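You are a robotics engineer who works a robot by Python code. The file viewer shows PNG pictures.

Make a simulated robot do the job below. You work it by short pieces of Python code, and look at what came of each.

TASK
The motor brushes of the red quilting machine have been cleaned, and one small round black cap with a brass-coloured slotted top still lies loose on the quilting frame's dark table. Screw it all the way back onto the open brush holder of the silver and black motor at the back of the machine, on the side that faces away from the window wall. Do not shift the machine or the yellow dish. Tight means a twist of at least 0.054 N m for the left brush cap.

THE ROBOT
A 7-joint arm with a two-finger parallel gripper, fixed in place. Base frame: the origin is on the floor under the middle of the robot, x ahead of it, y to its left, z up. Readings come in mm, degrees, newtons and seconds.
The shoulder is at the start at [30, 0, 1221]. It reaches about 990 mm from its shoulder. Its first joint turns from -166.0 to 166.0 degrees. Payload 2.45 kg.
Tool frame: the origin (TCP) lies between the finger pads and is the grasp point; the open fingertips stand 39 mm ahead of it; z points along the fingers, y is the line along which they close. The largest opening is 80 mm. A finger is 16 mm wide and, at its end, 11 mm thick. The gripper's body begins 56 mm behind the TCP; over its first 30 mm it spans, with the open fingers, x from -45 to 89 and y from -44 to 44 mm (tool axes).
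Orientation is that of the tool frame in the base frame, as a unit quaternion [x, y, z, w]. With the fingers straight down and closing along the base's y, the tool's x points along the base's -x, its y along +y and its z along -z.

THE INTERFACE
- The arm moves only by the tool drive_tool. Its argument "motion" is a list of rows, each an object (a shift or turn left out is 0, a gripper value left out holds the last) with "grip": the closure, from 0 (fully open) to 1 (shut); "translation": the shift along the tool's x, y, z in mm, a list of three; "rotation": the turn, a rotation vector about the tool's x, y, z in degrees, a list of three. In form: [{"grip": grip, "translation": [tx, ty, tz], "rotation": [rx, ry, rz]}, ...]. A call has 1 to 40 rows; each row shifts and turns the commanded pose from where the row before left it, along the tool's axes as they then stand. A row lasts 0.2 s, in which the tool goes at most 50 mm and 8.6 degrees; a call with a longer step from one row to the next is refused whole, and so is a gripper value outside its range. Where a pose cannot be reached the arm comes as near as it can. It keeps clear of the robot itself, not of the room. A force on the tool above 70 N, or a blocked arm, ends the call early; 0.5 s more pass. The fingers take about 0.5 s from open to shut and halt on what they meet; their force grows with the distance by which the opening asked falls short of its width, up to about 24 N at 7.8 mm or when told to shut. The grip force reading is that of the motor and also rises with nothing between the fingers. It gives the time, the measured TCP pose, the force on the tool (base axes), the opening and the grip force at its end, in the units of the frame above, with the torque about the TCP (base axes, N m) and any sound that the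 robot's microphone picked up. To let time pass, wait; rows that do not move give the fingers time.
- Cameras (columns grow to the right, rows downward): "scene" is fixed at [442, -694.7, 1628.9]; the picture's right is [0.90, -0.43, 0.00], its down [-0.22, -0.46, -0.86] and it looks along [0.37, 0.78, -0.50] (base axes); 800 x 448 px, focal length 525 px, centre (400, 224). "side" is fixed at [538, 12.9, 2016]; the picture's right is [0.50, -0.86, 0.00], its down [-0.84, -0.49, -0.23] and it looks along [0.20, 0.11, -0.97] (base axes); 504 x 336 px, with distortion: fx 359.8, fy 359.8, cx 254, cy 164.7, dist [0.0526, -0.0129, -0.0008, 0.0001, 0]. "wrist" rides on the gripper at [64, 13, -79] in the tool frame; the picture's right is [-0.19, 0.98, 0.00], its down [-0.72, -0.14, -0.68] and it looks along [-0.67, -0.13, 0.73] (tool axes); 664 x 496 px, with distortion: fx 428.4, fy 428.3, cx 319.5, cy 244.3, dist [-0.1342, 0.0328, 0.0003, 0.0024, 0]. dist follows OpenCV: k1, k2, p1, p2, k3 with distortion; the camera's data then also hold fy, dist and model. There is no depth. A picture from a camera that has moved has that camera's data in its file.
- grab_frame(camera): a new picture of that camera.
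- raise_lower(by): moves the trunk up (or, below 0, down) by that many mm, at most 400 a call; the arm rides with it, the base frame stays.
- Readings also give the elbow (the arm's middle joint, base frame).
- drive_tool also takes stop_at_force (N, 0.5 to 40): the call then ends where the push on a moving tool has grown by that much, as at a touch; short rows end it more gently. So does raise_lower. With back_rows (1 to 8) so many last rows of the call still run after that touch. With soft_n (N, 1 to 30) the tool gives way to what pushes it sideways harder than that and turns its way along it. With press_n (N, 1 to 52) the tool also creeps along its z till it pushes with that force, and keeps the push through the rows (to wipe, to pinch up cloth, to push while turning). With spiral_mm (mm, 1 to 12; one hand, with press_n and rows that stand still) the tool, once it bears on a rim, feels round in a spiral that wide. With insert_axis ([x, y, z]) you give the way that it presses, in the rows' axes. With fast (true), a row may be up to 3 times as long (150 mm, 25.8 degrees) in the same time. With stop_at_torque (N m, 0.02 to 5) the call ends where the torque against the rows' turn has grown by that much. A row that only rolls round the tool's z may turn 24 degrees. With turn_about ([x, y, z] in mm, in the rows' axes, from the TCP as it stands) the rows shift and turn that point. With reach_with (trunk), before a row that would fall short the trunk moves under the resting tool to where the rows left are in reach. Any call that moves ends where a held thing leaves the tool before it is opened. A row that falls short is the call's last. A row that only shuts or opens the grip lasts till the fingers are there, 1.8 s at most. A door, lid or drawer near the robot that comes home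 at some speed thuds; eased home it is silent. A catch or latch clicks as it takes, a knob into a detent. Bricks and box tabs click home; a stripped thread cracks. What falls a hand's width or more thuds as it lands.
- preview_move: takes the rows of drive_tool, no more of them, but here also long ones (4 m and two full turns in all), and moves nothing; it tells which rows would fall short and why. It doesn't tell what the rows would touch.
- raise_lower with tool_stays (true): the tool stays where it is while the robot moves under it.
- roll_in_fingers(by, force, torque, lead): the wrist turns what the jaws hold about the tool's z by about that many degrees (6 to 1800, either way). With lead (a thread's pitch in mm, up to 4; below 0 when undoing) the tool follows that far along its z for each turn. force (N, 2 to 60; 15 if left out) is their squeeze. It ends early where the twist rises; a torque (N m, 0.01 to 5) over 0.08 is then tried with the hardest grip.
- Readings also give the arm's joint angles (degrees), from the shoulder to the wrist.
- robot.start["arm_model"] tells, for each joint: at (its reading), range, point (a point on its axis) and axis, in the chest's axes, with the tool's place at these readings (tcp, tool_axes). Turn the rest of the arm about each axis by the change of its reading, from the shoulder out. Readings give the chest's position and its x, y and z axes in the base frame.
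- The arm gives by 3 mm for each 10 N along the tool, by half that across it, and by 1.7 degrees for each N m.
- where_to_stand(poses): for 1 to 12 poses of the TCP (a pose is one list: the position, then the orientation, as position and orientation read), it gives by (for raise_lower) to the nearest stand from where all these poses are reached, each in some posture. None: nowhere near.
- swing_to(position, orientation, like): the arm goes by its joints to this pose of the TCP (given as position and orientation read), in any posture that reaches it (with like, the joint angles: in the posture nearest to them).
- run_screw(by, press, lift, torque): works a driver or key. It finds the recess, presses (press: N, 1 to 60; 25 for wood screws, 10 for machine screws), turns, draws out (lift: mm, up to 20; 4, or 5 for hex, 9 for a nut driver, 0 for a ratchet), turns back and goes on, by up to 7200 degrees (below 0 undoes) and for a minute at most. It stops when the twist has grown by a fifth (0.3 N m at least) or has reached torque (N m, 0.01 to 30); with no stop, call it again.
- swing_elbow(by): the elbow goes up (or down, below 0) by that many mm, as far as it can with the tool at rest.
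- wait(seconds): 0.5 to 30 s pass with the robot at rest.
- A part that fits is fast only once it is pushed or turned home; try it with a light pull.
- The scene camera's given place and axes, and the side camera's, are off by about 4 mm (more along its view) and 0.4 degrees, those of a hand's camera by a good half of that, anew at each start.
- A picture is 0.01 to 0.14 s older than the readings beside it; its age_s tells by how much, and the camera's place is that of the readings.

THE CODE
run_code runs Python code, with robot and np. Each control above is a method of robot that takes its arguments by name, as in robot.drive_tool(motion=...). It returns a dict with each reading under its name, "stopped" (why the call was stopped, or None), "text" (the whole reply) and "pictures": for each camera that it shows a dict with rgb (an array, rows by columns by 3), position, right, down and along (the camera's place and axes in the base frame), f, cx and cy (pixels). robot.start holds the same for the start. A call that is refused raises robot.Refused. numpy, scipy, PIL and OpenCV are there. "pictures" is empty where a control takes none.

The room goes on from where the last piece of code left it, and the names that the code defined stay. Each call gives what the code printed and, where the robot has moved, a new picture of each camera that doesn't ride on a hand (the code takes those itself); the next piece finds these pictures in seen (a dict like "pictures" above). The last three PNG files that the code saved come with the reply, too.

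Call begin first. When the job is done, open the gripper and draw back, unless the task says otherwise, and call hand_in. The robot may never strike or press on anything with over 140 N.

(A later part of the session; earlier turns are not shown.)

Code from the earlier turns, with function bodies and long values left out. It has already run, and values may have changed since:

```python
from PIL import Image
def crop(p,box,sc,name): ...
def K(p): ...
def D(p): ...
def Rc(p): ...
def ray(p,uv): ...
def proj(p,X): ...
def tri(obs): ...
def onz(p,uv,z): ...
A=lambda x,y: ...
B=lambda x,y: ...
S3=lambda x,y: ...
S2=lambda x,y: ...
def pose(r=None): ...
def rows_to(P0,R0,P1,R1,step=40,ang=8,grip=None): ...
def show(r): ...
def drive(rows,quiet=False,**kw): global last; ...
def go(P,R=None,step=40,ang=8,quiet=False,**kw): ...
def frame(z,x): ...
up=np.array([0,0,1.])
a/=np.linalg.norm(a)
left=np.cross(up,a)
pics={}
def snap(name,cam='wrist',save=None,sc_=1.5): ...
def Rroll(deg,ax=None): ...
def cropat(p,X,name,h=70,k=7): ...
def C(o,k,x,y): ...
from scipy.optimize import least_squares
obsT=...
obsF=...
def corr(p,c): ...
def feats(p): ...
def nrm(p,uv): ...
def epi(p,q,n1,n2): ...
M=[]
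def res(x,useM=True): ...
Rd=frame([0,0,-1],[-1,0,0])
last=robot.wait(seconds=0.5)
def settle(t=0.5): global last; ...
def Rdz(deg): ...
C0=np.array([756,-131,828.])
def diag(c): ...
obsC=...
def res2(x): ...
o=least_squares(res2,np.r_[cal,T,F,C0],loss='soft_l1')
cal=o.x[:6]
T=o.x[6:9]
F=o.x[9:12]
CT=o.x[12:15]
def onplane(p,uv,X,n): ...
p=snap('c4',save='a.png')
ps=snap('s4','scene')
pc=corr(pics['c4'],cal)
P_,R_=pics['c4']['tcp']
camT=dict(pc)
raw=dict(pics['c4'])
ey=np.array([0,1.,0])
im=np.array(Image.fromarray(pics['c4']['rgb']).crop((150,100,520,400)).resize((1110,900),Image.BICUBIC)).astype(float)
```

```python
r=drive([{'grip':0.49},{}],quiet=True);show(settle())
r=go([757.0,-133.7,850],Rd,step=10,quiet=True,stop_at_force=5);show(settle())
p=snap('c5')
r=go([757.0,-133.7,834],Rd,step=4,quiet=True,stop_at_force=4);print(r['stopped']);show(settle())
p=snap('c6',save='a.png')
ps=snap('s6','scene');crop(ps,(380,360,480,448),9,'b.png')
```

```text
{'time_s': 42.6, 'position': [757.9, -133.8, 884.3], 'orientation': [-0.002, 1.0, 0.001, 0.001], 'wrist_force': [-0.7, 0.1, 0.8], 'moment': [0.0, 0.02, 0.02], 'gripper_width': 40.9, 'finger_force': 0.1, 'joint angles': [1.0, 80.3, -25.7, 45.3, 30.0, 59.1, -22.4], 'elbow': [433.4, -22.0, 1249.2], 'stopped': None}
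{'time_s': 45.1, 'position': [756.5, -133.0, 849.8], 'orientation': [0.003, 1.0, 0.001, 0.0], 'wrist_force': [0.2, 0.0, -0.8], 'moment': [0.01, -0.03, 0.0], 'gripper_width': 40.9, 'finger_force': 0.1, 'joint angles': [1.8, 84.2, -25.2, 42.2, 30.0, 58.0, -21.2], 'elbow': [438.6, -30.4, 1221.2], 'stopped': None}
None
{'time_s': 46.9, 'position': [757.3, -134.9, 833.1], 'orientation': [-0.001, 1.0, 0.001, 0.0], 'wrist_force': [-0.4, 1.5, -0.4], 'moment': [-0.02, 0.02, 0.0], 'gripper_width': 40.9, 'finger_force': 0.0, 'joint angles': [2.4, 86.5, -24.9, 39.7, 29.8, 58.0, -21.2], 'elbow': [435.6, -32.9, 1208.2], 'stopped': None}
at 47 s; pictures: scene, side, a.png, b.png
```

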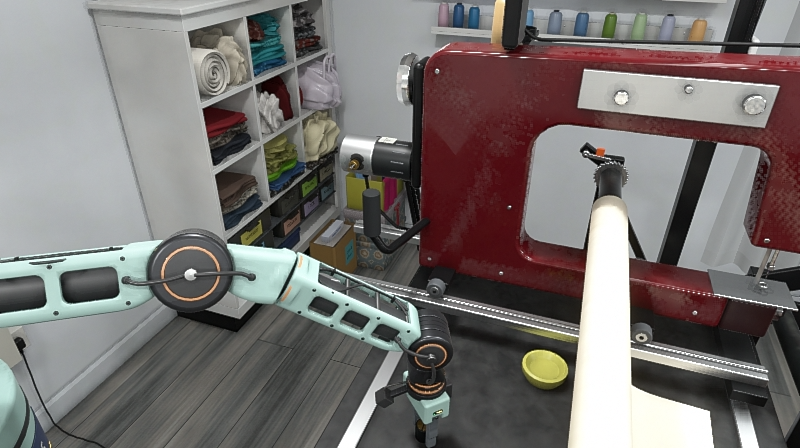

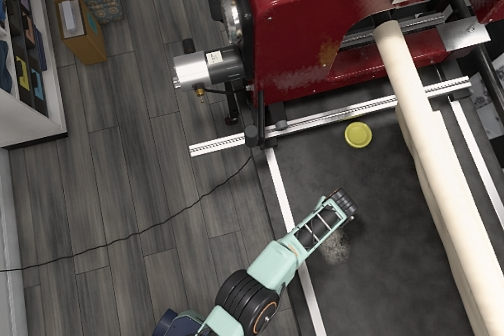

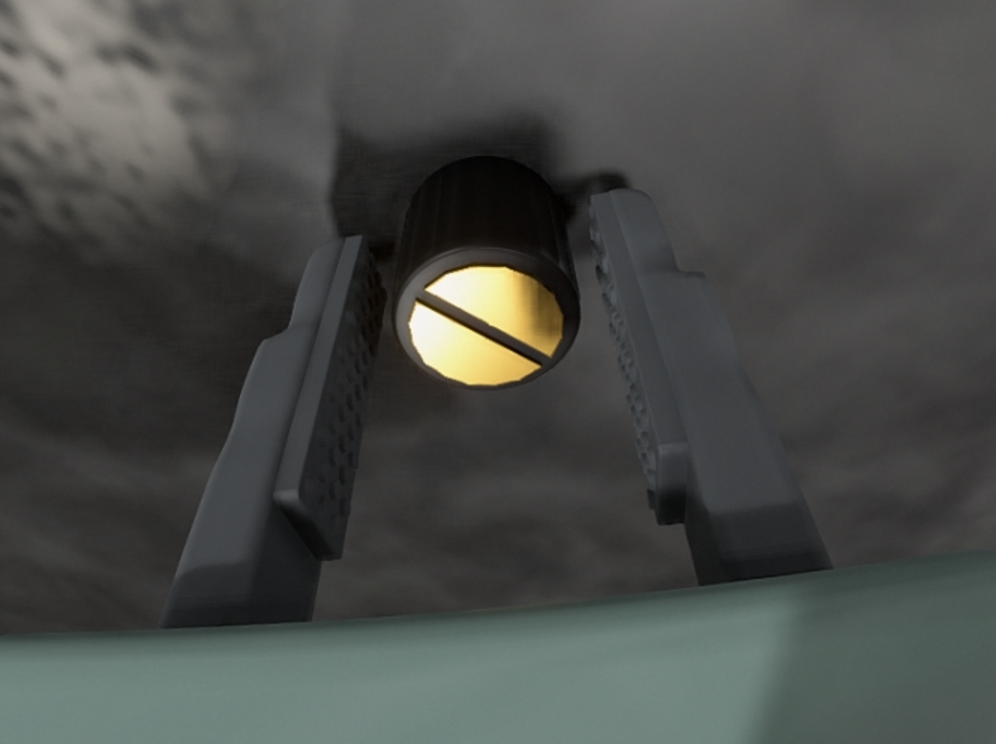

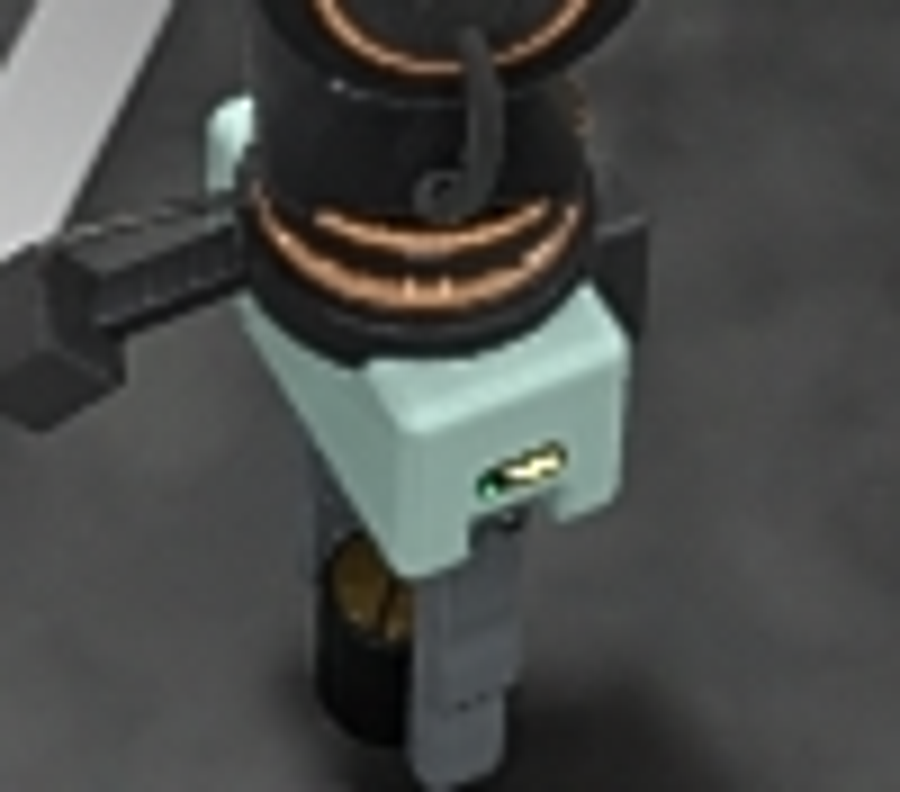

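```python
padobs=[(80,[((280,223),(684,151)),((188,436),(797,350)),((236,499),(781,433))]),(46,[((351,234),(606,188)),((281,483),(679,431)),((327,547),(674,511))]),(40.9,[((362,235),(591,194)),((299,490),(659,446)),((342,556),(659,523))])]
Rs=[];Ps=[]
for n in ['c0','c1','c2','c3','c4','c5','c6']:
    P_,R_=pics[n]['tcp'];Ps.append(R_.T@(pics[n]['position']-P_));Rs.append(R_.T@Rc(pics[n]))
print(np.array(Ps),np.mean(Ps,0))
raw=dict(pics['c4']);raw['position']=np.mean(Ps,0);raw['right'],raw['down'],raw['along']=np.mean(Rs,0).T
def respad(c,y):
    dl,z0,z1,hw,sl=y;cam=corr(raw,c);out=[]
    for w,pts in padobs:
        dz=-(80-w)*sl
        for (l,r_),(x_,z_) in zip(pts,[(hw,z0),(hw,z1),(-hw,z1)]):
            wt=1. if x_>0 else .4
            out.append(wt*(proj(cam,[x_,-(w/2+dl),z_+dz])[0]-C((0,0),1.5,*l)));out.append(wt*(proj(cam,[x_,(w/2+dl),z_+dz])[0]-C((0,0),1.5,*r_)))
    out.append([(hw-7.8)/.3,dl/.7,(z0-38)/2])
    return np.concatenate(out)
obsC+= [(pics['c4'],C((0,0),1.5,*diag([(431,147),(426,155),(520,212),(526,204)]))),(pics['c6'],C((0,0),1.5,*diag([(421,288),(415,299),(542,367),(551,358)])))]
def res3(x):
    c=x[:6];out=[c[:3]/2.0,c[3:]/.25]
    for X,obs in ((x[6:9],obsT),(x[9:12],obsF),(x[12:15],obsC)):
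        for p,uv in obs:
            q=corr(p,c);out.append((proj(q,X)[0]-uv)/428*np.linalg.norm(X-q['position'])/.7)
    for n1,n2,u1,u2 in M: out.append(epi(corr(pics[n1],c),corr(pics[n2],c),u1,u2)/np.sqrt(len(u1))*.5)
    out.append(respad(c,x[15:]))
    return np.concatenate(out)
o=least_squares(res3,np.r_[cal,T,F,CT,0,36,-21,7.8,.3],loss='soft_l1');print(o.x);print(o.fun[-39:].round(1));print(o.fun[38:50].round(1))
cal=o.x[:6];T=o.x[6:9];F=o.x[9:12];CT=o.x[12:15];padp=o.x[15:]
camT=corr(raw,cal);print(camT['position'])
P_,R_=pose();print('cap in tool',R_.T@(CT-P_))
for z_ in (-2,0,2,4,6):
    ez=np.array([0,0,1.])
    print(z_,onplane(camT,obsC[-1][1],ez*z_,ez),np.linalg.norm(onplane(camT,C((0,0),1.5,392,318),ez*(z_+1.5),ez)-onplane(camT,C((0,0),1.5,580,314),ez*(z_+1.5),ez)))
```

```text
[[ 62.777  11.37  -77.623]
 [ 63.795  11.419 -77.562]
 [ 64.435  13.155 -80.52 ]
 [ 61.743  13.453 -77.847]
 [ 62.991  13.01  -79.101]
 [ 64.48   13.171 -78.773]
 [ 64.375  12.589 -79.975]] [ 63.514  12.595 -78.772]
[  -0.314   -2.128   -0.707   -0.175   -0.069    0.145  789.669  308.514
 1149.746  804.482  323.223 1150.231  757.199 -134.41   832.303    0.998
   37.651  -20.298    7.791    0.3  ]
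[ 0.4 -0.1  0.6 -1.4 -0.1 -0.  -0.1  0.4  0.3  0.2  0.1 -0.2 -0.6 -0.3
 -1.   0.1  0.2 -0.6 -0.5  0.9 -0.1  0.2  0.5 -0.4 -0.2  0.3  0.3  0.4
 -0.8  0.1 -0.4 -0.2  0.  -0.1 -0.2 -0.3 -0.   1.4 -0.2]
[-0.3 -0.2  0.9  1.1 -2.7 -1.7  0.6 -0.7  0.9 -0.2  0.8  1.2]
[ 65.575  12.681 -77.839]
cap in tool [0.1   0.489 0.798]
-2 [ 3.765  0.835 -2.   ] 28.95492107614714
0 [2.135 0.523 0.   ] 29.703698715333164
2 [0.505 0.21  2.   ] 30.452476354519177
4 [-1.126 -0.102  4.   ] 31.201253993705198
6 [-2.756 -0.415  6.   ] 31.950031632891218
at 47 s; pictures: none, as the robot has not moved
```

```python
r=drive([{'grip':0.56},{'grip':0.62},{'grip':0.68},{'grip':1.0},{},{}]);show(settle())
p=snap('g0')
r=drive([{'translation':[0,0,-5]}]*2+[{'translation':[0,0,-20]}]*3);show(settle())
p=snap('g1',save='a.png')
ps=snap('s7','scene');crop(ps,(380,360,480,448),9,'b.png')
crop(p,(230,80,420,290),5,'c.png')
```

```text
time_s: 48.7 | position: [757.6, -134.5, 832.9] | orientation: [-0.001, 1.0, 0.001, -0.001] | wrist_force: [0.1, -0.4, -0.3] | mean force: [0.04, -0.11, 0.26] | moment: [-0.01, -0.01, 0.04] | gripper_width: 30.7 | finger_force: 22.7 | joint angles: [2.5, 86.6, -24.9, 39.3, 29.8, 58.3, -21.0] | elbow: [437.4, -34.4, 1206.4] | joints allow a turn about the tool's z of: [200.0, -160.0] | trunk travel left (down, up): [-250.0, 290.0] | chest position: [-0.2, 1.0, 1217.4] | chest axes: [[1.0, 0.0, -0.0004], [0.0, 1.0, 0.0], [0.0004, 0.0, 1.0]]
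{'time_s': 49.2, 'position': [757.6, -134.4, 832.9], 'orientation': [-0.001, 1.0, 0.001, -0.001], 'wrist_force': [0.4, -0.7, -0.5], 'moment': [0.0, -0.01, -0.04], 'gripper_width': 30.7, 'finger_force': 22.8, 'joint angles': [2.5, 86.6, -24.9, 39.3, 29.8, 58.3, -21.0], 'elbow': [437.4, -34.4, 1206.4], 'stopped': None}
time_s: 50.8 | position: [757.6, -133.1, 904.8] | orientation: [-0.001, 1.0, 0.001, -0.001] | wrist_force: [0.2, 0.5, 0.2] | moment: [-0.01, 0.01, -0.03] | gripper_width: 30.7 | finger_force: 22.9 | joint angles: [0.3, 78.1, -27.1, 46.9, 30.9, 60.4, -23.0] | elbow: [432.8, -20.8, 1265.0] | joints allow a turn about the tool's z of: [200.0, -170.0] | trunk travel left (down, up): [-250.0, 290.0] | chest position: [1.5, -0.5, 1214.7] | chest axes: [[1.0, 0.0, -0.0005], [0.0, 1.0, 0.0], [0.0005, 0.0, 1.0]]
{'time_s': 51.3, 'position': [757.5, -133.1, 904.7], 'orientation': [-0.001, 1.0, 0.001, -0.001], 'wrist_force': [0.0, -0.1, -0.8], 'moment': [-0.01, 0.02, 0.0], 'gripper_width': 30.7, 'finger_force': 23.5, 'joint angles': [0.4, 78.1, -27.1, 46.8, 30.9, 60.4, -23.0], 'elbow': [432.8, -20.8, 1265.0], 'stopped': None}
at 51 s; pictures: scene, side, a.png, b.png, c.png
```

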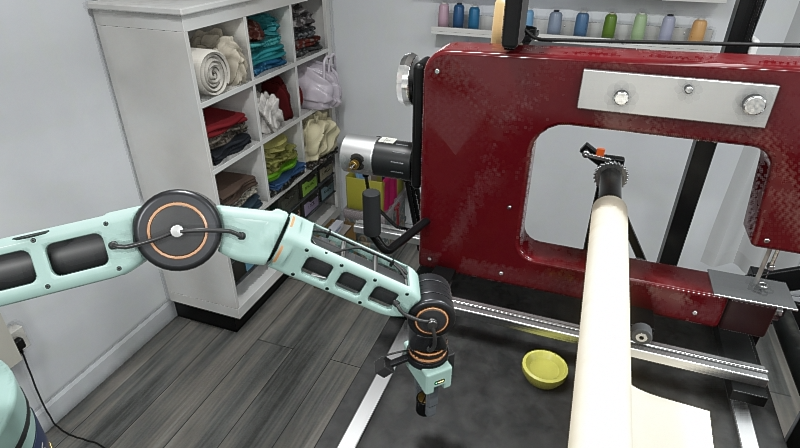

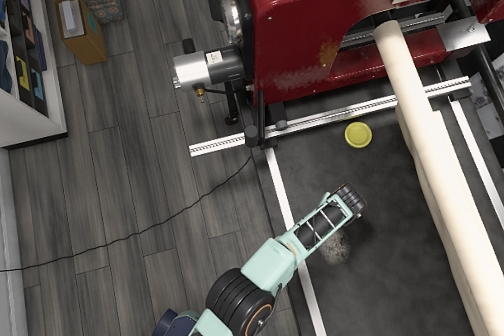

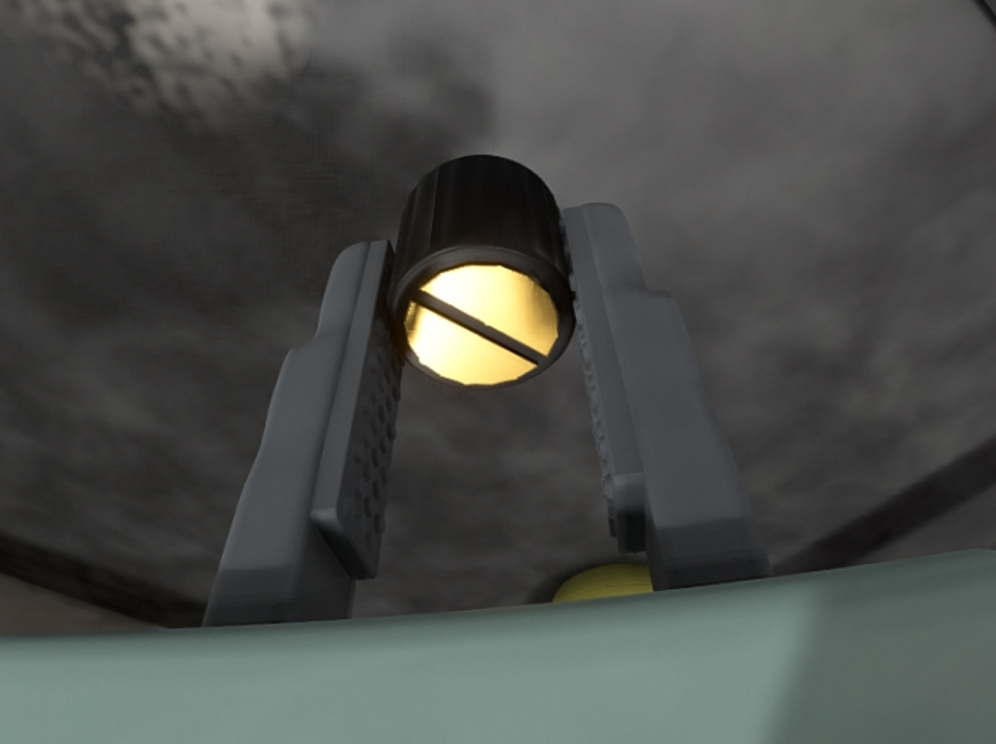

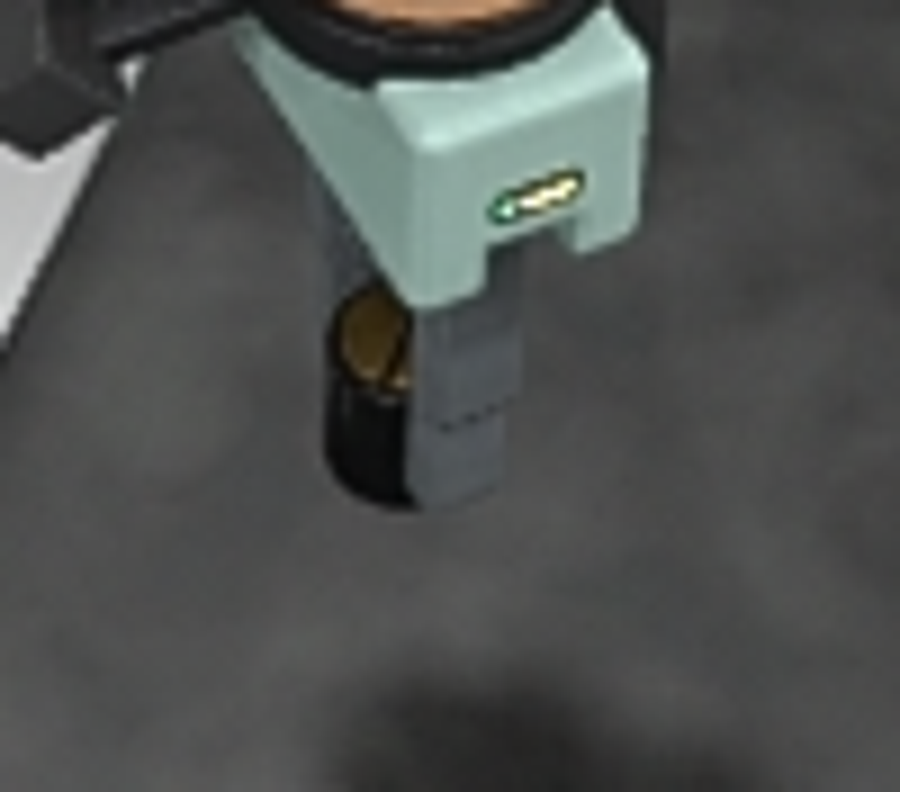

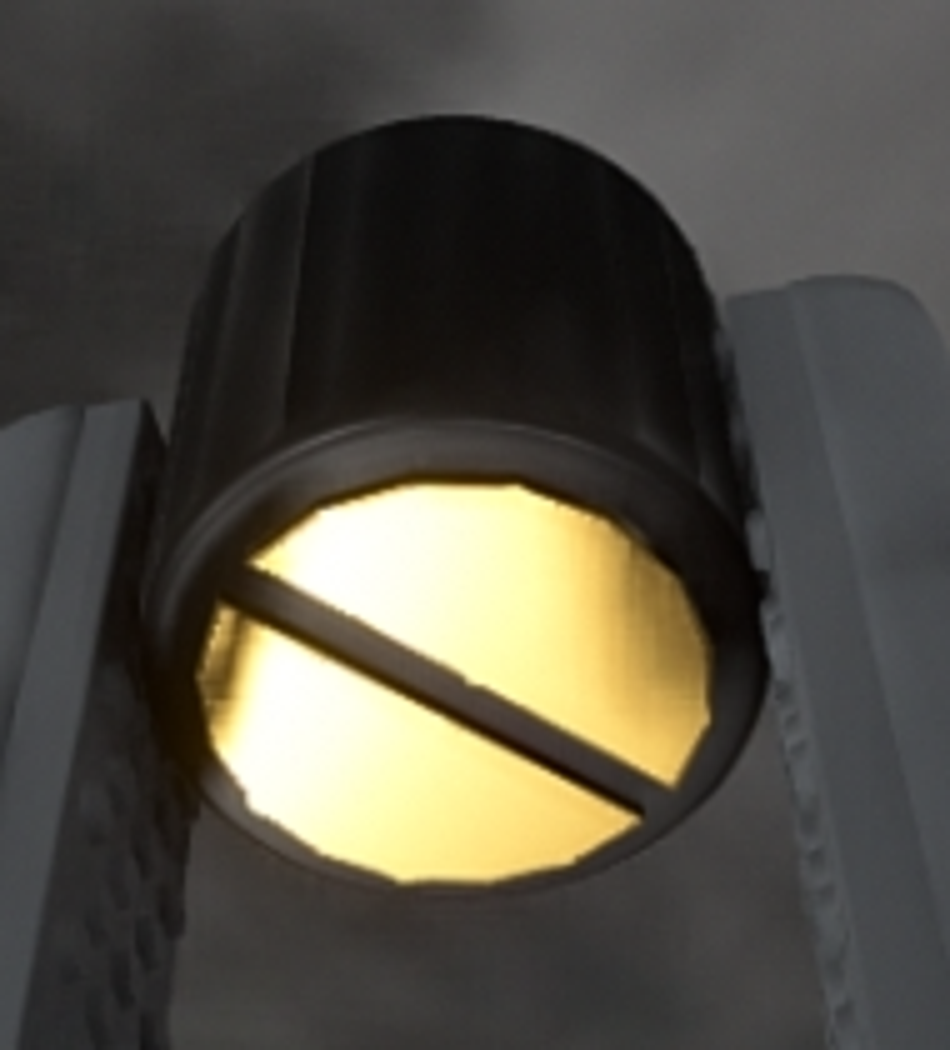

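```python
r=go([720,-110,1000],Rd,quiet=True);show(r)
r=go([620,0,1100],Rd,quiet=True);show(r)
r=go(F-190*a+30*left,Rroll(0),quiet=True);show(settle())
r=go(F-100*a,Rroll(0),step=25,quiet=True);show(settle())
p=snap('i0')
r=go(F-72*a,Rroll(0),step=10,quiet=True);show(settle())
p=snap('i1',save='a.png')
def rel(r=None):
    P_,R_=pose(r);d=P_-F
    z=R_[:,2];x=R_[:,0]
    return 'ax %.1f left %.1f up %.1f | tilt left %.2f up %.2f roll %.1f'%(d@a,d@left,d[2],np.degrees(z@left),np.degrees(z[2]),np.degrees(np.arctan2(x[2],x@left)))
print(rel())
crop(p,(230,20,420,290),4,'c.png')
```

```text
{'time_s': 52.9, 'position': [720.1, -111.4, 999.2], 'orientation': [-0.001, 1.0, 0.001, -0.001], 'wrist_force': [0.4, 0.0, -0.6], 'moment': [-0.03, 0.02, -0.02], 'gripper_width': 30.7, 'finger_force': 23.0, 'joint angles': [-4.6, 62.6, -27.4, 65.3, 28.8, 58.5, -25.1], 'elbow': [408.7, 11.1, 1372.1], 'stopped': None}
{'time_s': 54.5, 'position': [621.1, -1.2, 1099.5], 'orientation': [-0.001, 1.0, -0.003, -0.001], 'wrist_force': [0.2, -0.4, -0.6], 'moment': [0.01, 0.03, -0.01], 'gripper_width': 30.7, 'finger_force': 22.8, 'joint angles': [-21.2, 41.6, -30.8, 92.8, 25.0, 52.5, -18.7], 'elbow': [314.5, 86.8, 1503.4], 'stopped': None}
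{'time_s': 58.1, 'position': [647.7, 212.3, 1150.4], 'orientation': [0.274, 0.651, 0.652, 0.275], 'wrist_force': [0.4, 0.5, -1.1], 'moment': [0.03, -0.04, 0.0], 'gripper_width': 30.7, 'finger_force': 22.8, 'joint angles': [2.0, 44.6, 12.7, 115.8, 140.1, 68.9, -84.2], 'elbow': [342.2, -1.4, 1482.9], 'stopped': None}
{'time_s': 59.9, 'position': [733.1, 252.9, 1150.7], 'orientation': [0.274, 0.651, 0.652, 0.275], 'wrist_force': [-0.1, 0.5, 0.4], 'moment': [0.01, 0.01, 0.04], 'gripper_width': 30.7, 'finger_force': 22.9, 'joint angles': [-1.7, 51.3, 13.1, 98.0, 139.6, 59.1, -78.6], 'elbow': [369.9, 20.6, 1445.0], 'stopped': None}
{'time_s': 61.4, 'position': [754.3, 273.5, 1151.1], 'orientation': [0.273, 0.651, 0.653, 0.275], 'wrist_force': [-0.4, 0.4, 0.3], 'moment': [-0.02, 0.01, -0.02], 'gripper_width': 30.7, 'finger_force': 23.4, 'joint angles': [-3.5, 53.6, 13.3, 92.7, 140.0, 56.2, -77.7], 'elbow': [377.2, 28.5, 1427.8], 'stopped': None}
ax -70.6 left -0.4 up 0.9 | tilt left -0.02 up 0.21 roll -0.1
at 61 s; pictures: scene, side, a.png, c.png
```

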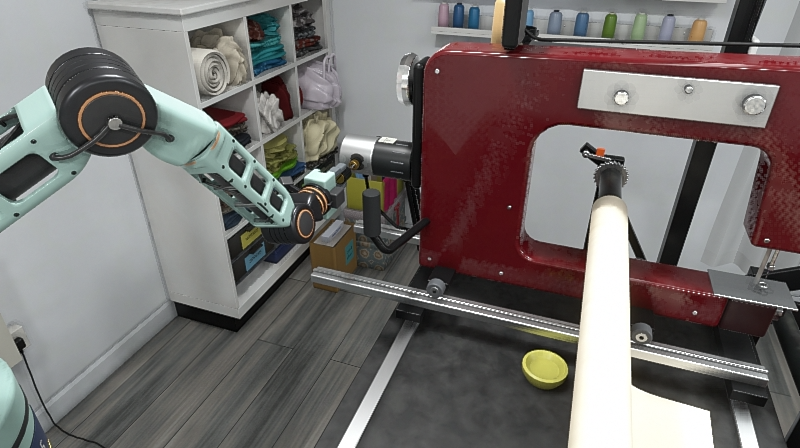

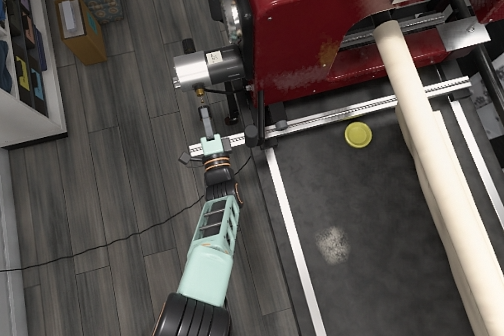

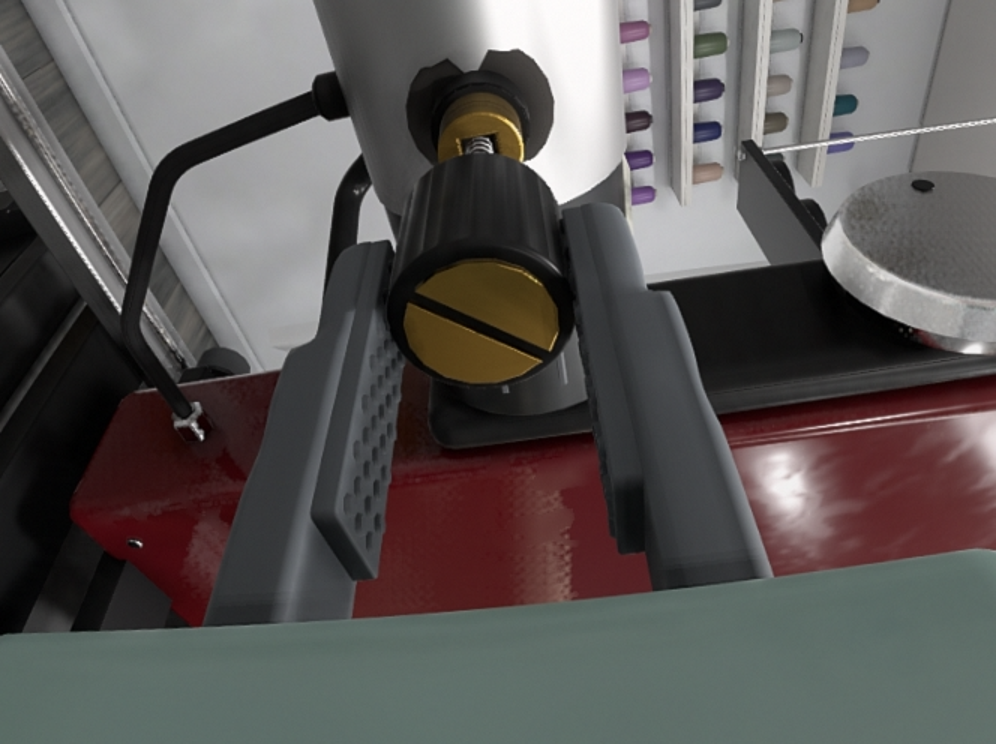

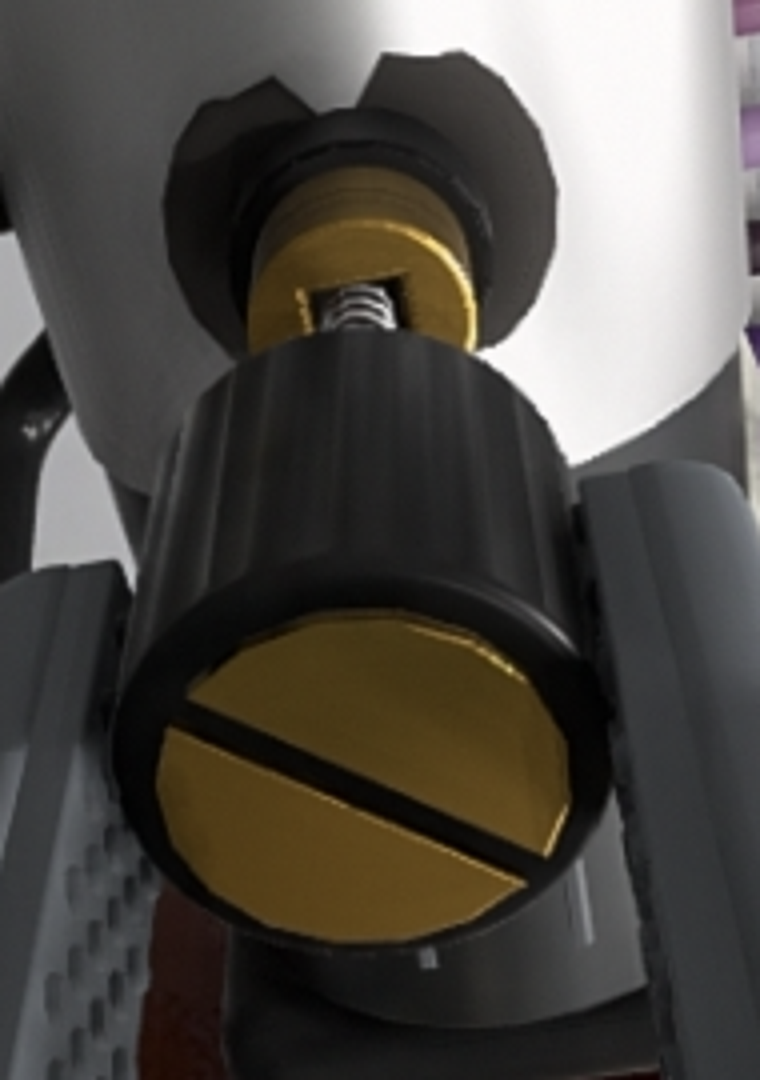

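```python
from PIL import ImageDraw
def circ(c,r,n=None,N=72):
    n=np.array([0,0,1.]) if n is None else n
    u=np.cross(n,[0.3,.5,.1]);u/=np.linalg.norm(u);v=np.cross(n,u);t=np.linspace(0,2*np.pi,N)
    return np.array(c)+r*(np.cos(t)[:,None]*u+np.sin(t)[:,None]*v)
def overlay(p,curves,box,k,name,gain=1.):
    im=Image.fromarray(np.clip((p['rgb']/255.)**(1/gain)*255,0,255).astype(np.uint8)).crop(box);im=im.resize((im.width*k,im.height*k),Image.BICUBIC);d=ImageDraw.Draw(im)
    for X,col in curves:
        for u,v in (proj(camT,X)+.5-box[:2])*k: d.ellipse((u-1.5,v-1.5,u+1.5,v+1.5),fill=col)
    im.save(name)
capc=C((230,80),5,*diag([(246,566),(218,600),(643,818),(678,790)]))
for z_ in (1,2,3,4): print(onplane(camT,capc,ez*z_,ez))
def model(p):
    P_,R_=p['tcp'];Ft=R_.T@(F-P_);at=R_.T@a
    return [(circ([-.3,-.3,4.5],15.5),'red'),(circ([-.3,-.3,34],15.5),'red'),(circ(Ft,10.75,at),'lime'),(circ(Ft+13*at,10.75,at),'lime'),(circ(Ft+13*at,13.5,at),'cyan')]
overlay(pics['i1'],model(pics['i1']),(240,25,410,275),5,'a.png',1.4)
r=go(F-71*a,Rroll(90),quiet=True);settle();print(rel());show(last)
p=snap('i2');overlay(p,model(p),(240,25,410,275),5,'b.png',1.4)
```

```text
[ 1.322 -0.062  1.   ]
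[ 0.507 -0.224  2.   ]
[-0.308 -0.385  3.   ]
[-1.123 -0.547  4.   ]
ax -70.2 left 0.8 up -0.4 | tilt left 0.10 up -0.22 roll 90.1
{'time_s': 64.7, 'position': [753.8, 274.6, 1149.8], 'orientation': [0.656, 0.268, 0.653, -0.268], 'wrist_force': [0.5, 0.4, 0.0], 'moment': [-0.01, 0.0, 0.01], 'gripper_width': 30.7, 'finger_force': 23.3, 'joint angles': [13.4, 60.5, 39.0, 92.8, 135.3, 44.4, -3.8], 'elbow': [395.1, -61.0, 1394.4], 'stopped': None}
at 65 s; pictures: scene, side, a.png, b.png
```

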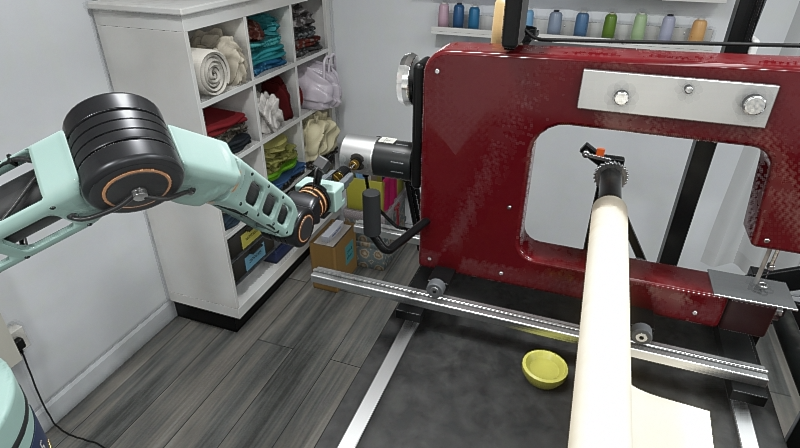

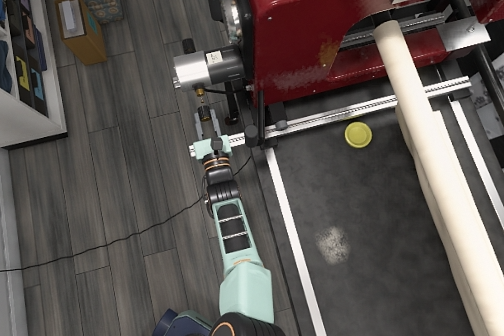

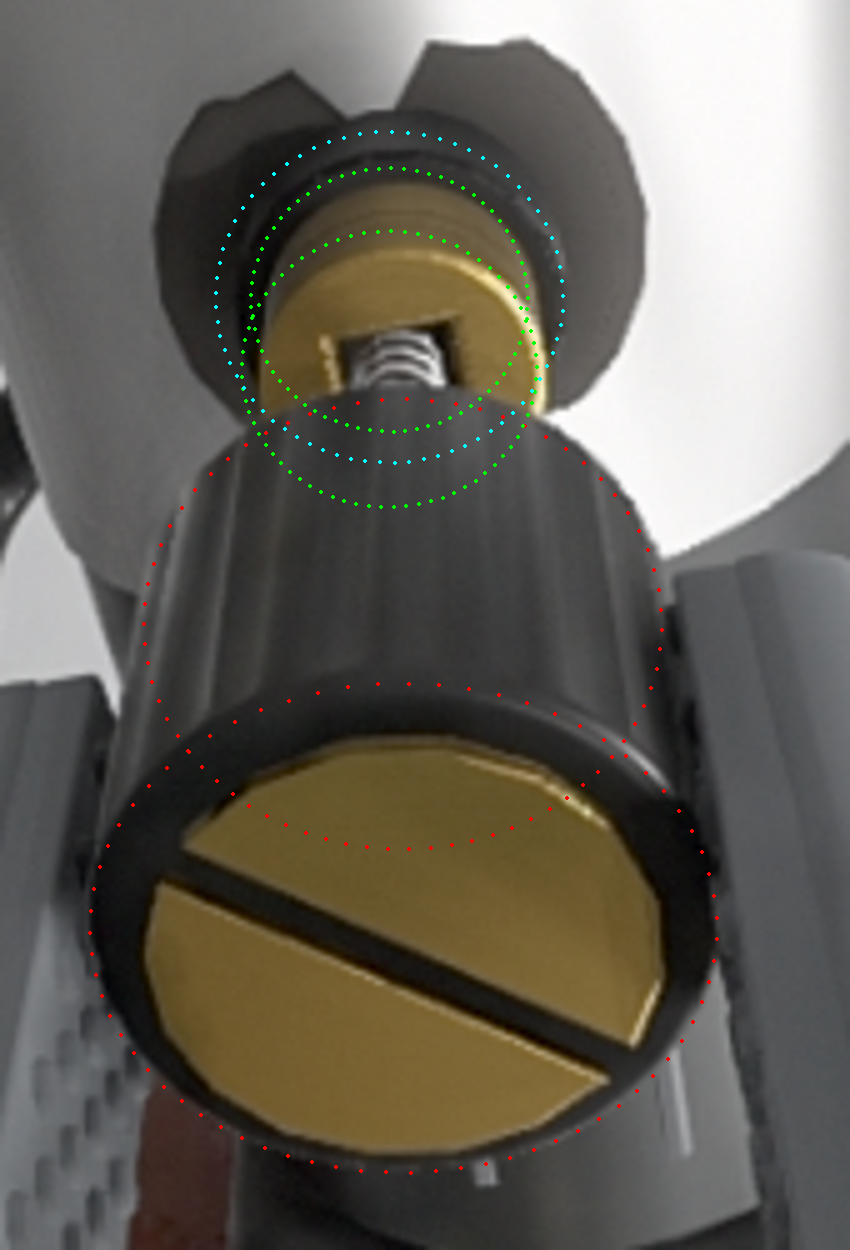

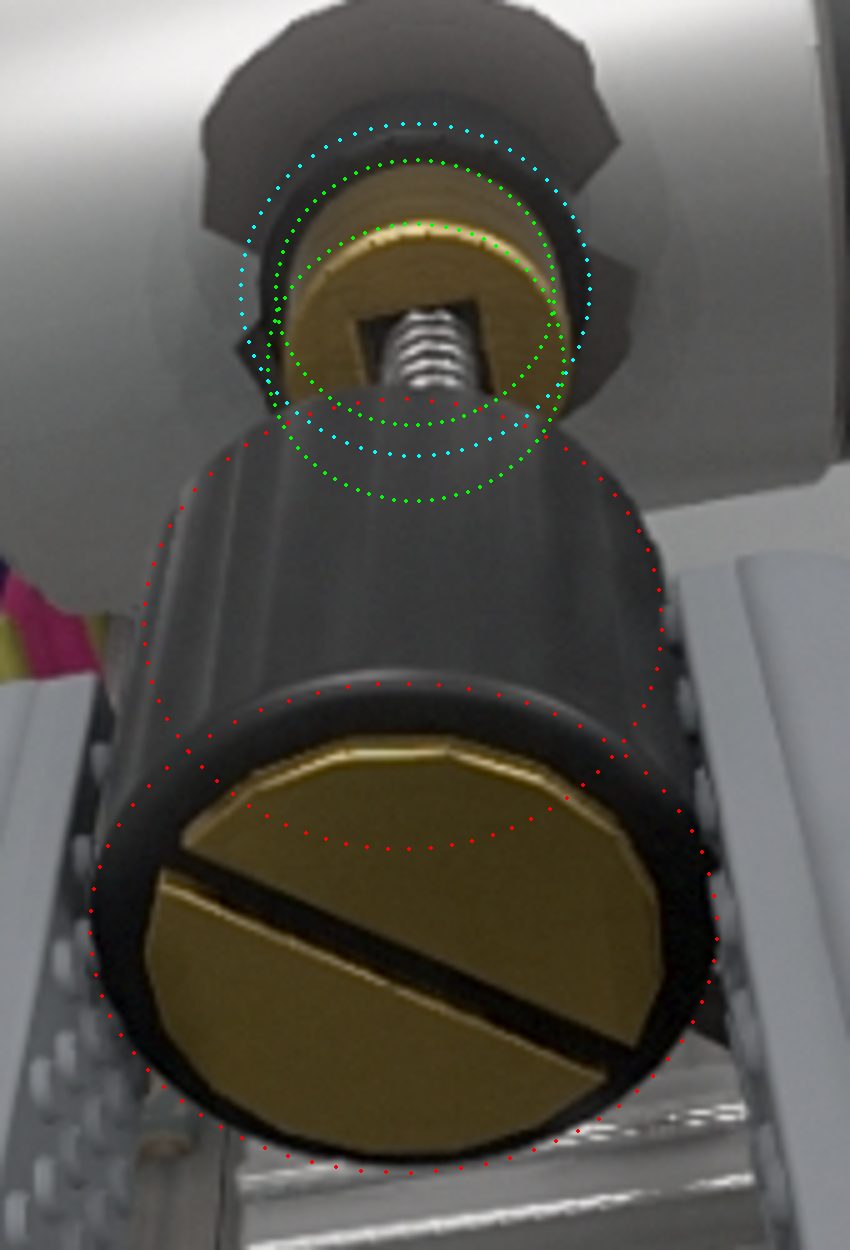

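```python
F=F-1.0*left+0.5*up
r=go(F-70*a,Rroll(0),quiet=True);settle();print(rel())
r=go(F-62*a,Rroll(-80),quiet=True);settle();print(rel());print(last['text'])
def model(p):
    P_,R_=p['tcp'];Ft=R_.T@(F-P_);at=R_.T@a
    return [(circ([0,-.3,4.5],15.4),'red'),(circ([0,-.3,35],15.4),'red'),(circ(Ft,10.5,at),'lime'),(circ(Ft+13*at,10.5,at),'lime'),(circ([0,-.3,Ft[2]],10.5),'magenta')]
p=snap('i3');overlay(p,model(p),(240,25,410,275),5,'b.png',1.4)
```

```text
ax -72.7 left 1.4 up 0.1 | tilt left 0.13 up 0.09 roll 0.2
ax -61.0 left -0.3 up -1.0 | tilt left 0.12 up -0.16 roll -80.1
time_s: 71.6
position: [761.8, 279.6, 1149.7]
orientation: [-0.211, 0.676, 0.323, 0.628]
wrist_force: [0.2, 0.5, -0.2]
mean force: [0.41, -0.06, -0.49]
moment: [0.01, 0.01, 0.04]
gripper_width: 30.7
finger_force: 22.7
joint angles: [-20.1, 54.2, -10.3, 90.2, 145.9, 63.4, -143.6]
elbow: [362.7, 111.3, 1426.6]
trunk travel left (down, up): [-250.0, 290.0]
chest position: [-0.0, -0.1, 1221.4]
chest axes: [[1.0, 0.0, -0.0003], [0.0, 1.0, -0.0001], [0.0003, 0.0001, 1.0]]
at 72 s; pictures: scene, side, b.png
```

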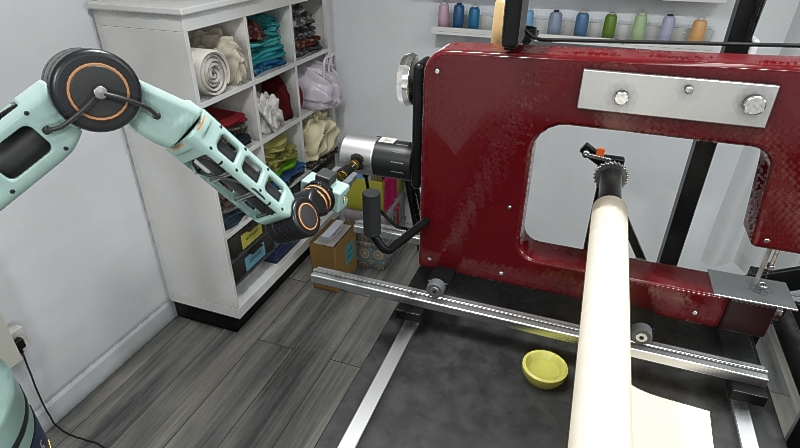

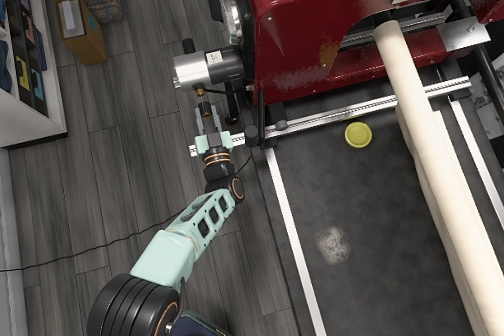

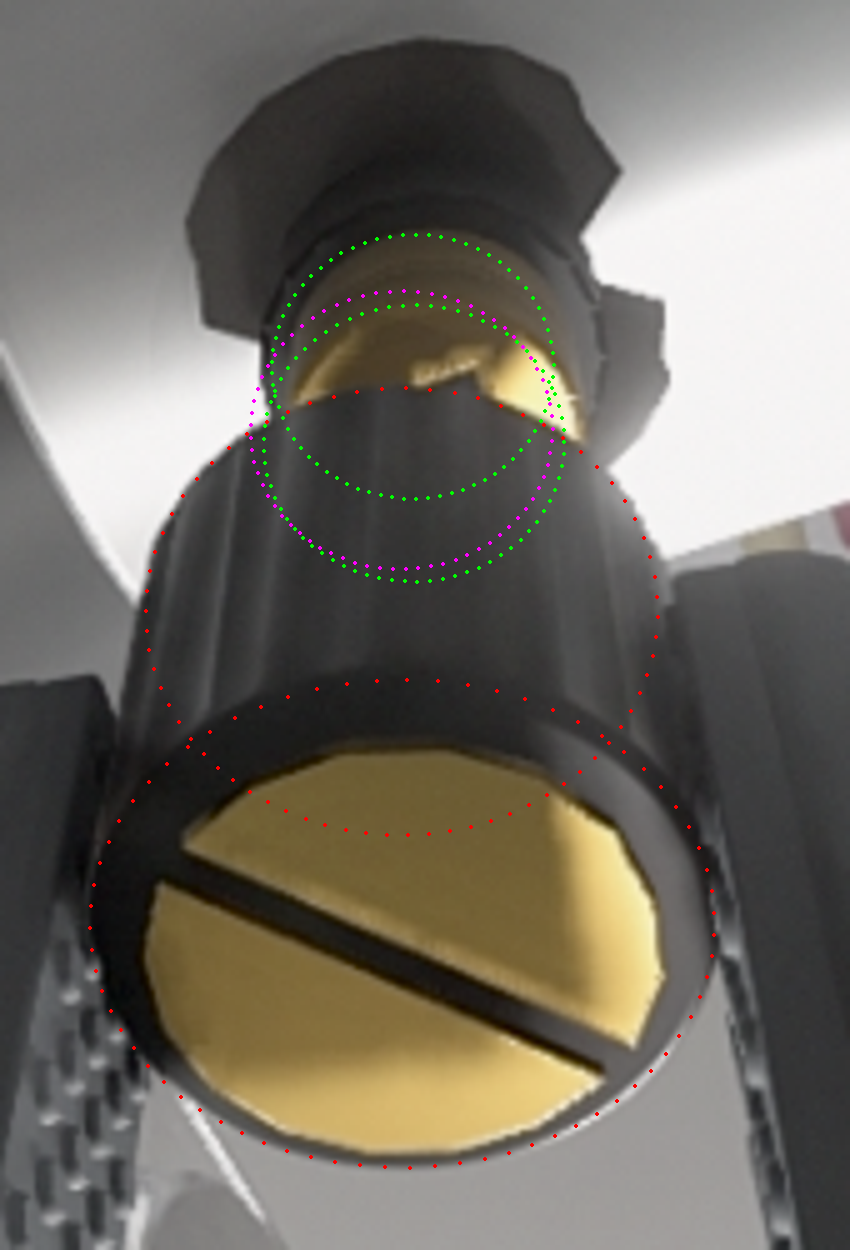

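```python
r=drive([{'translation':[-0.7,2.0,0]},{},{}],quiet=True);settle();print(rel());show(last)
p=snap('i4');overlay(p,model(p),(240,25,410,175),6,'a.png',1.4)
r=drive([{'translation':[0,0,3]}]*4+[{},{}],quiet=True,stop_at_force=3);print(r['stopped']);settle(1);print(rel(),last['mean force'])
p=snap('i5');overlay(p,model(p),(240,25,410,175),6,'b.png',1.4)
```

```text
ax -61.1 left -0.5 up 0.5 | tilt left 0.12 up -0.16 roll -80.1
{'time_s': 72.7, 'position': [761.9, 279.4, 1151.2], 'orientation': [-0.211, 0.676, 0.323, 0.628], 'wrist_force': [0.3, 0.5, -0.2], 'moment': [-0.02, -0.01, -0.02], 'gripper_width': 30.7, 'finger_force': 23.3, 'joint angles': [-20.3, 53.9, -10.2, 90.5, 145.9, 63.3, -143.7], 'elbow': [362.2, 116.5, 1426.0], 'stopped': None}
None
ax -48.5 left 1.5 up 0.9 | tilt left 0.12 up -0.16 roll -80.1 [0.07, 0.15, -0.1]
at 75 s; pictures: scene, side, a.png, b.png
```

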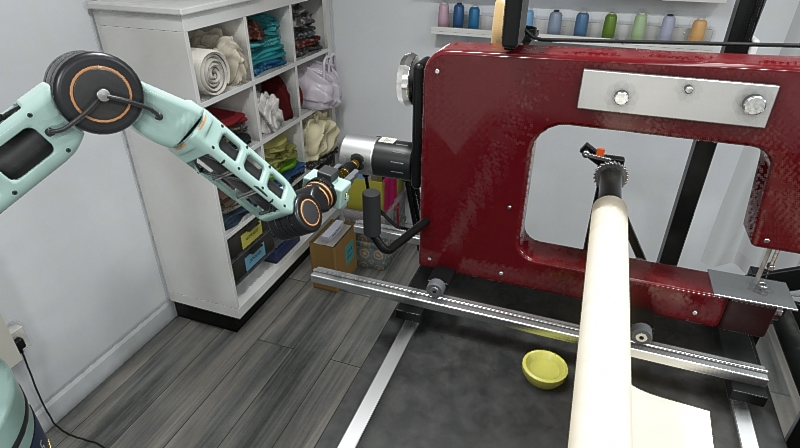

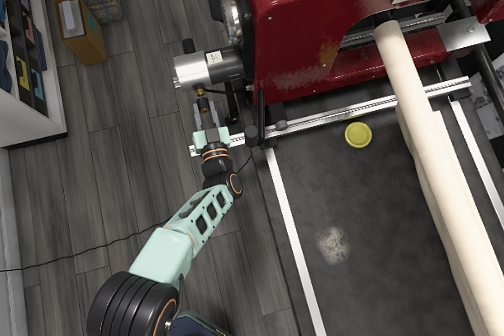

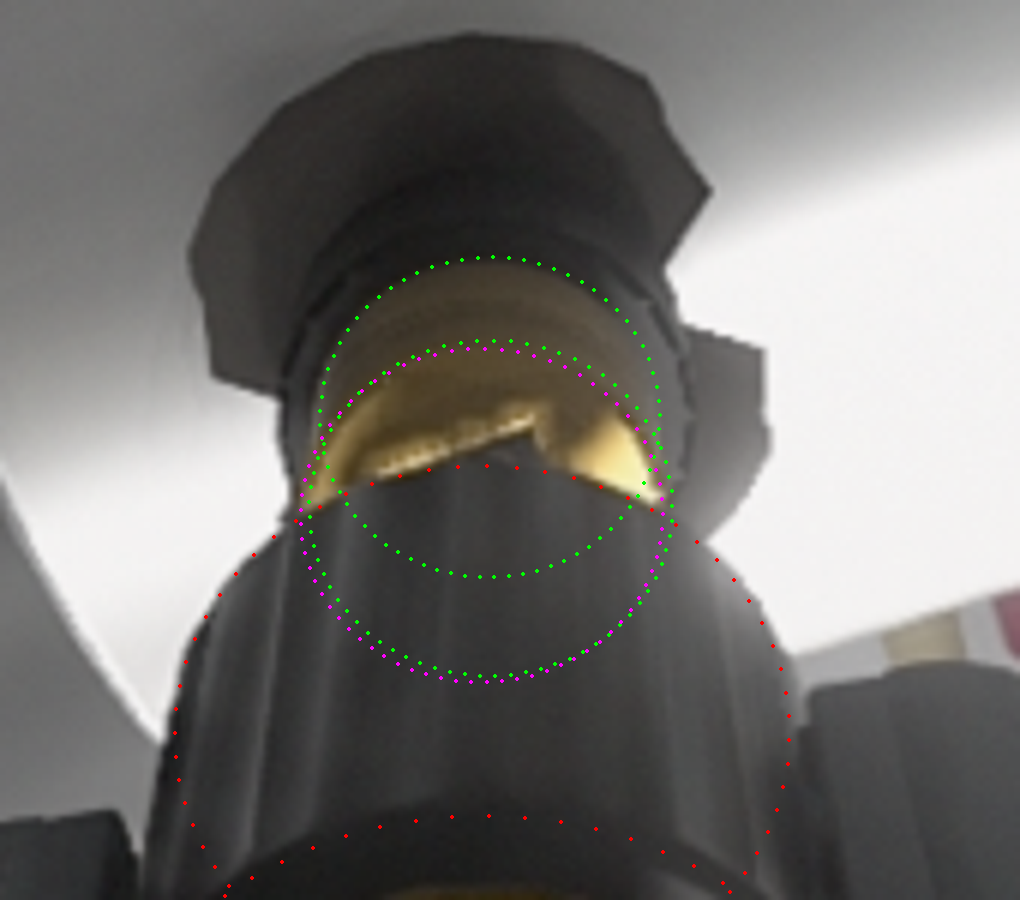

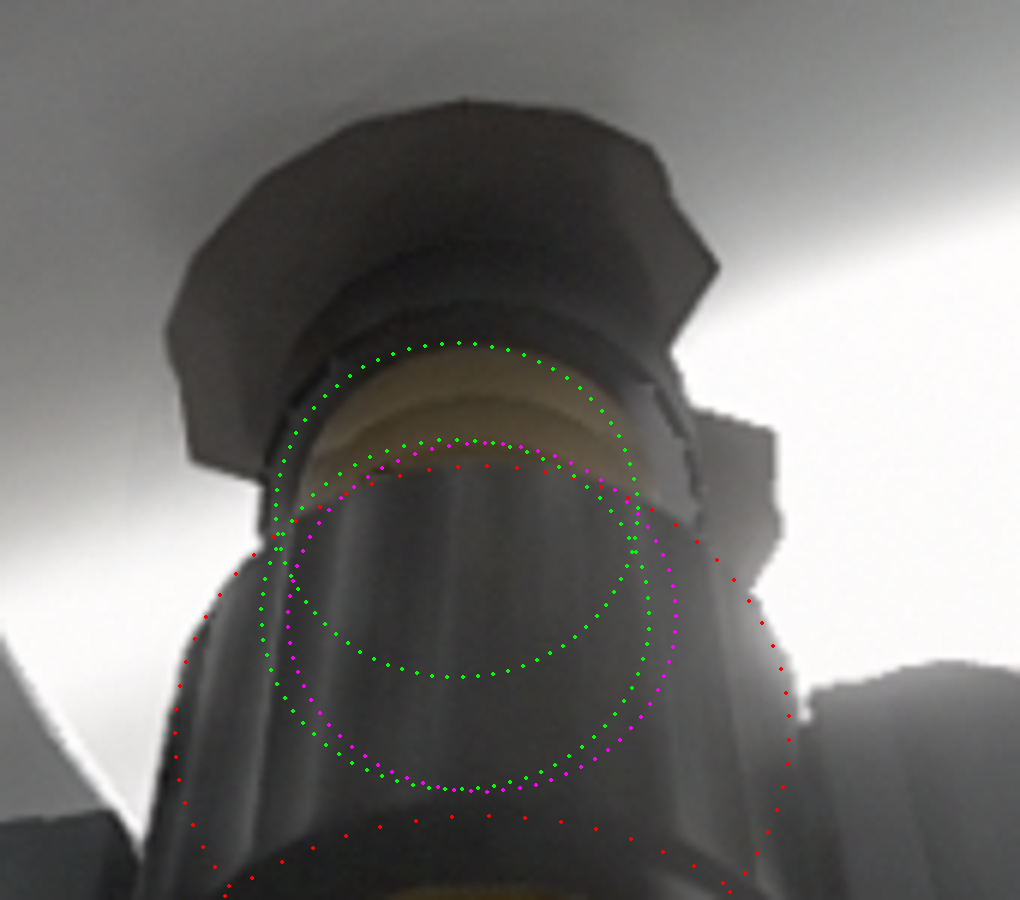

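```python
def fr(r=None):
    r=r or last;f=np.array(r.get('mean force',r['wrist_force']));m=np.array(r['moment'])
    return 'F ax %.2f left %.2f up %.2f | M ax %.2f left %.2f up %.2f | w %.1f'%(f@a,f@left,f[2],m@a,m@left,m[2],r['gripper_width'])
def extra(r):
    known={'text','pictures','time_s','position','orientation','wrist_force','mean force','moment','gripper_width','finger_force','joint angles','elbow','trunk travel left (down, up)','chest position','chest axes',"joints allow a turn about the tool's z of"}
    return {k:v for k,v in r.items() if k not in known and v is not None}
adv=0
for i in range(9):
    r=drive([{'translation':[0,0,1.25]}]*2+[{}],quiet=True,stop_at_force=4);adv+=2.5;st=extra(r);settle(1)
    print(adv,rel(),fr(),st)
    if r['stopped'] or np.array(last['mean force'])@a<-5: break
p=snap('i6');overlay(p,model(p)[:2],(240,45,410,275),5,'a.png',1.4)
ps=snap('s8','side');crop(ps,(170,60,240,140),12,'b.png')
```

```text
2.5 ax -46.5 left 1.4 up -0.3 | tilt left 0.29 up -0.07 roll -80.1 F ax 0.18 left -0.01 up -0.03 | M ax 0.03 left 0.01 up 0.03 | w 30.7 {}
5.0 ax -43.2 left 1.0 up 0.1 | tilt left 0.14 up -0.08 roll -80.1 F ax -0.37 left 0.01 up 0.05 | M ax 0.02 left -0.02 up 0.01 | w 30.7 {}
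7.5 ax -41.8 left 0.8 up -0.3 | tilt left 0.12 up -0.16 roll -80.1 F ax -0.14 left 0.03 up -0.19 | M ax 0.01 left -0.01 up 0.00 | w 30.7 {}
10.0 ax -38.8 left 2.3 up 1.0 | tilt left 0.08 up -0.09 roll -80.2 F ax 0.05 left 0.13 up -0.04 | M ax -0.01 left 0.01 up -0.01 | w 30.7 {}
12.5 ax -37.0 left -0.4 up 0.8 | tilt left 0.08 up -0.09 roll -80.2 F ax 0.03 left 0.16 up -0.04 | M ax 0.03 left 0.00 up -0.02 | w 30.7 {}
15.0 ax -34.3 left 0.1 up 0.5 | tilt left 0.04 up -0.14 roll -80.0 F ax 0.32 left -0.07 up -0.24 | M ax 0.04 left 0.00 up 0.01 | w 30.7 {}
17.5 ax -31.2 left 0.5 up 0.4 | tilt left 0.19 up -0.12 roll -80.0 F ax 0.04 left -0.18 up 0.01 | M ax 0.03 left -0.01 up 0.01 | w 30.7 {}
20.0 ax -27.9 left 1.5 up 1.1 | tilt left 0.12 up -0.16 roll -80.1 F ax -0.19 left 0.10 up -0.35 | M ax 0.01 left 0.01 up -0.03 | w 30.7 {}
22.5 ax -25.2 left 1.9 up -0.3 | tilt left 0.18 up -0.03 roll -80.3 F ax -0.12 left 0.32 up 0.41 | M ax 0.05 left -0.02 up 0.06 | w 30.7 {'stopped': "stopped in row 3: the force on the tool changed by as much as was asked; the commanded pose now lies on the row's line, as far along as the tool got", 'stopped in row 3': "the force on the tool changed by as much as was asked; the commanded pose now lies on the row's line, as far along as the tool got"}
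at 92 s; pictures: scene, side, a.png, b.png
```

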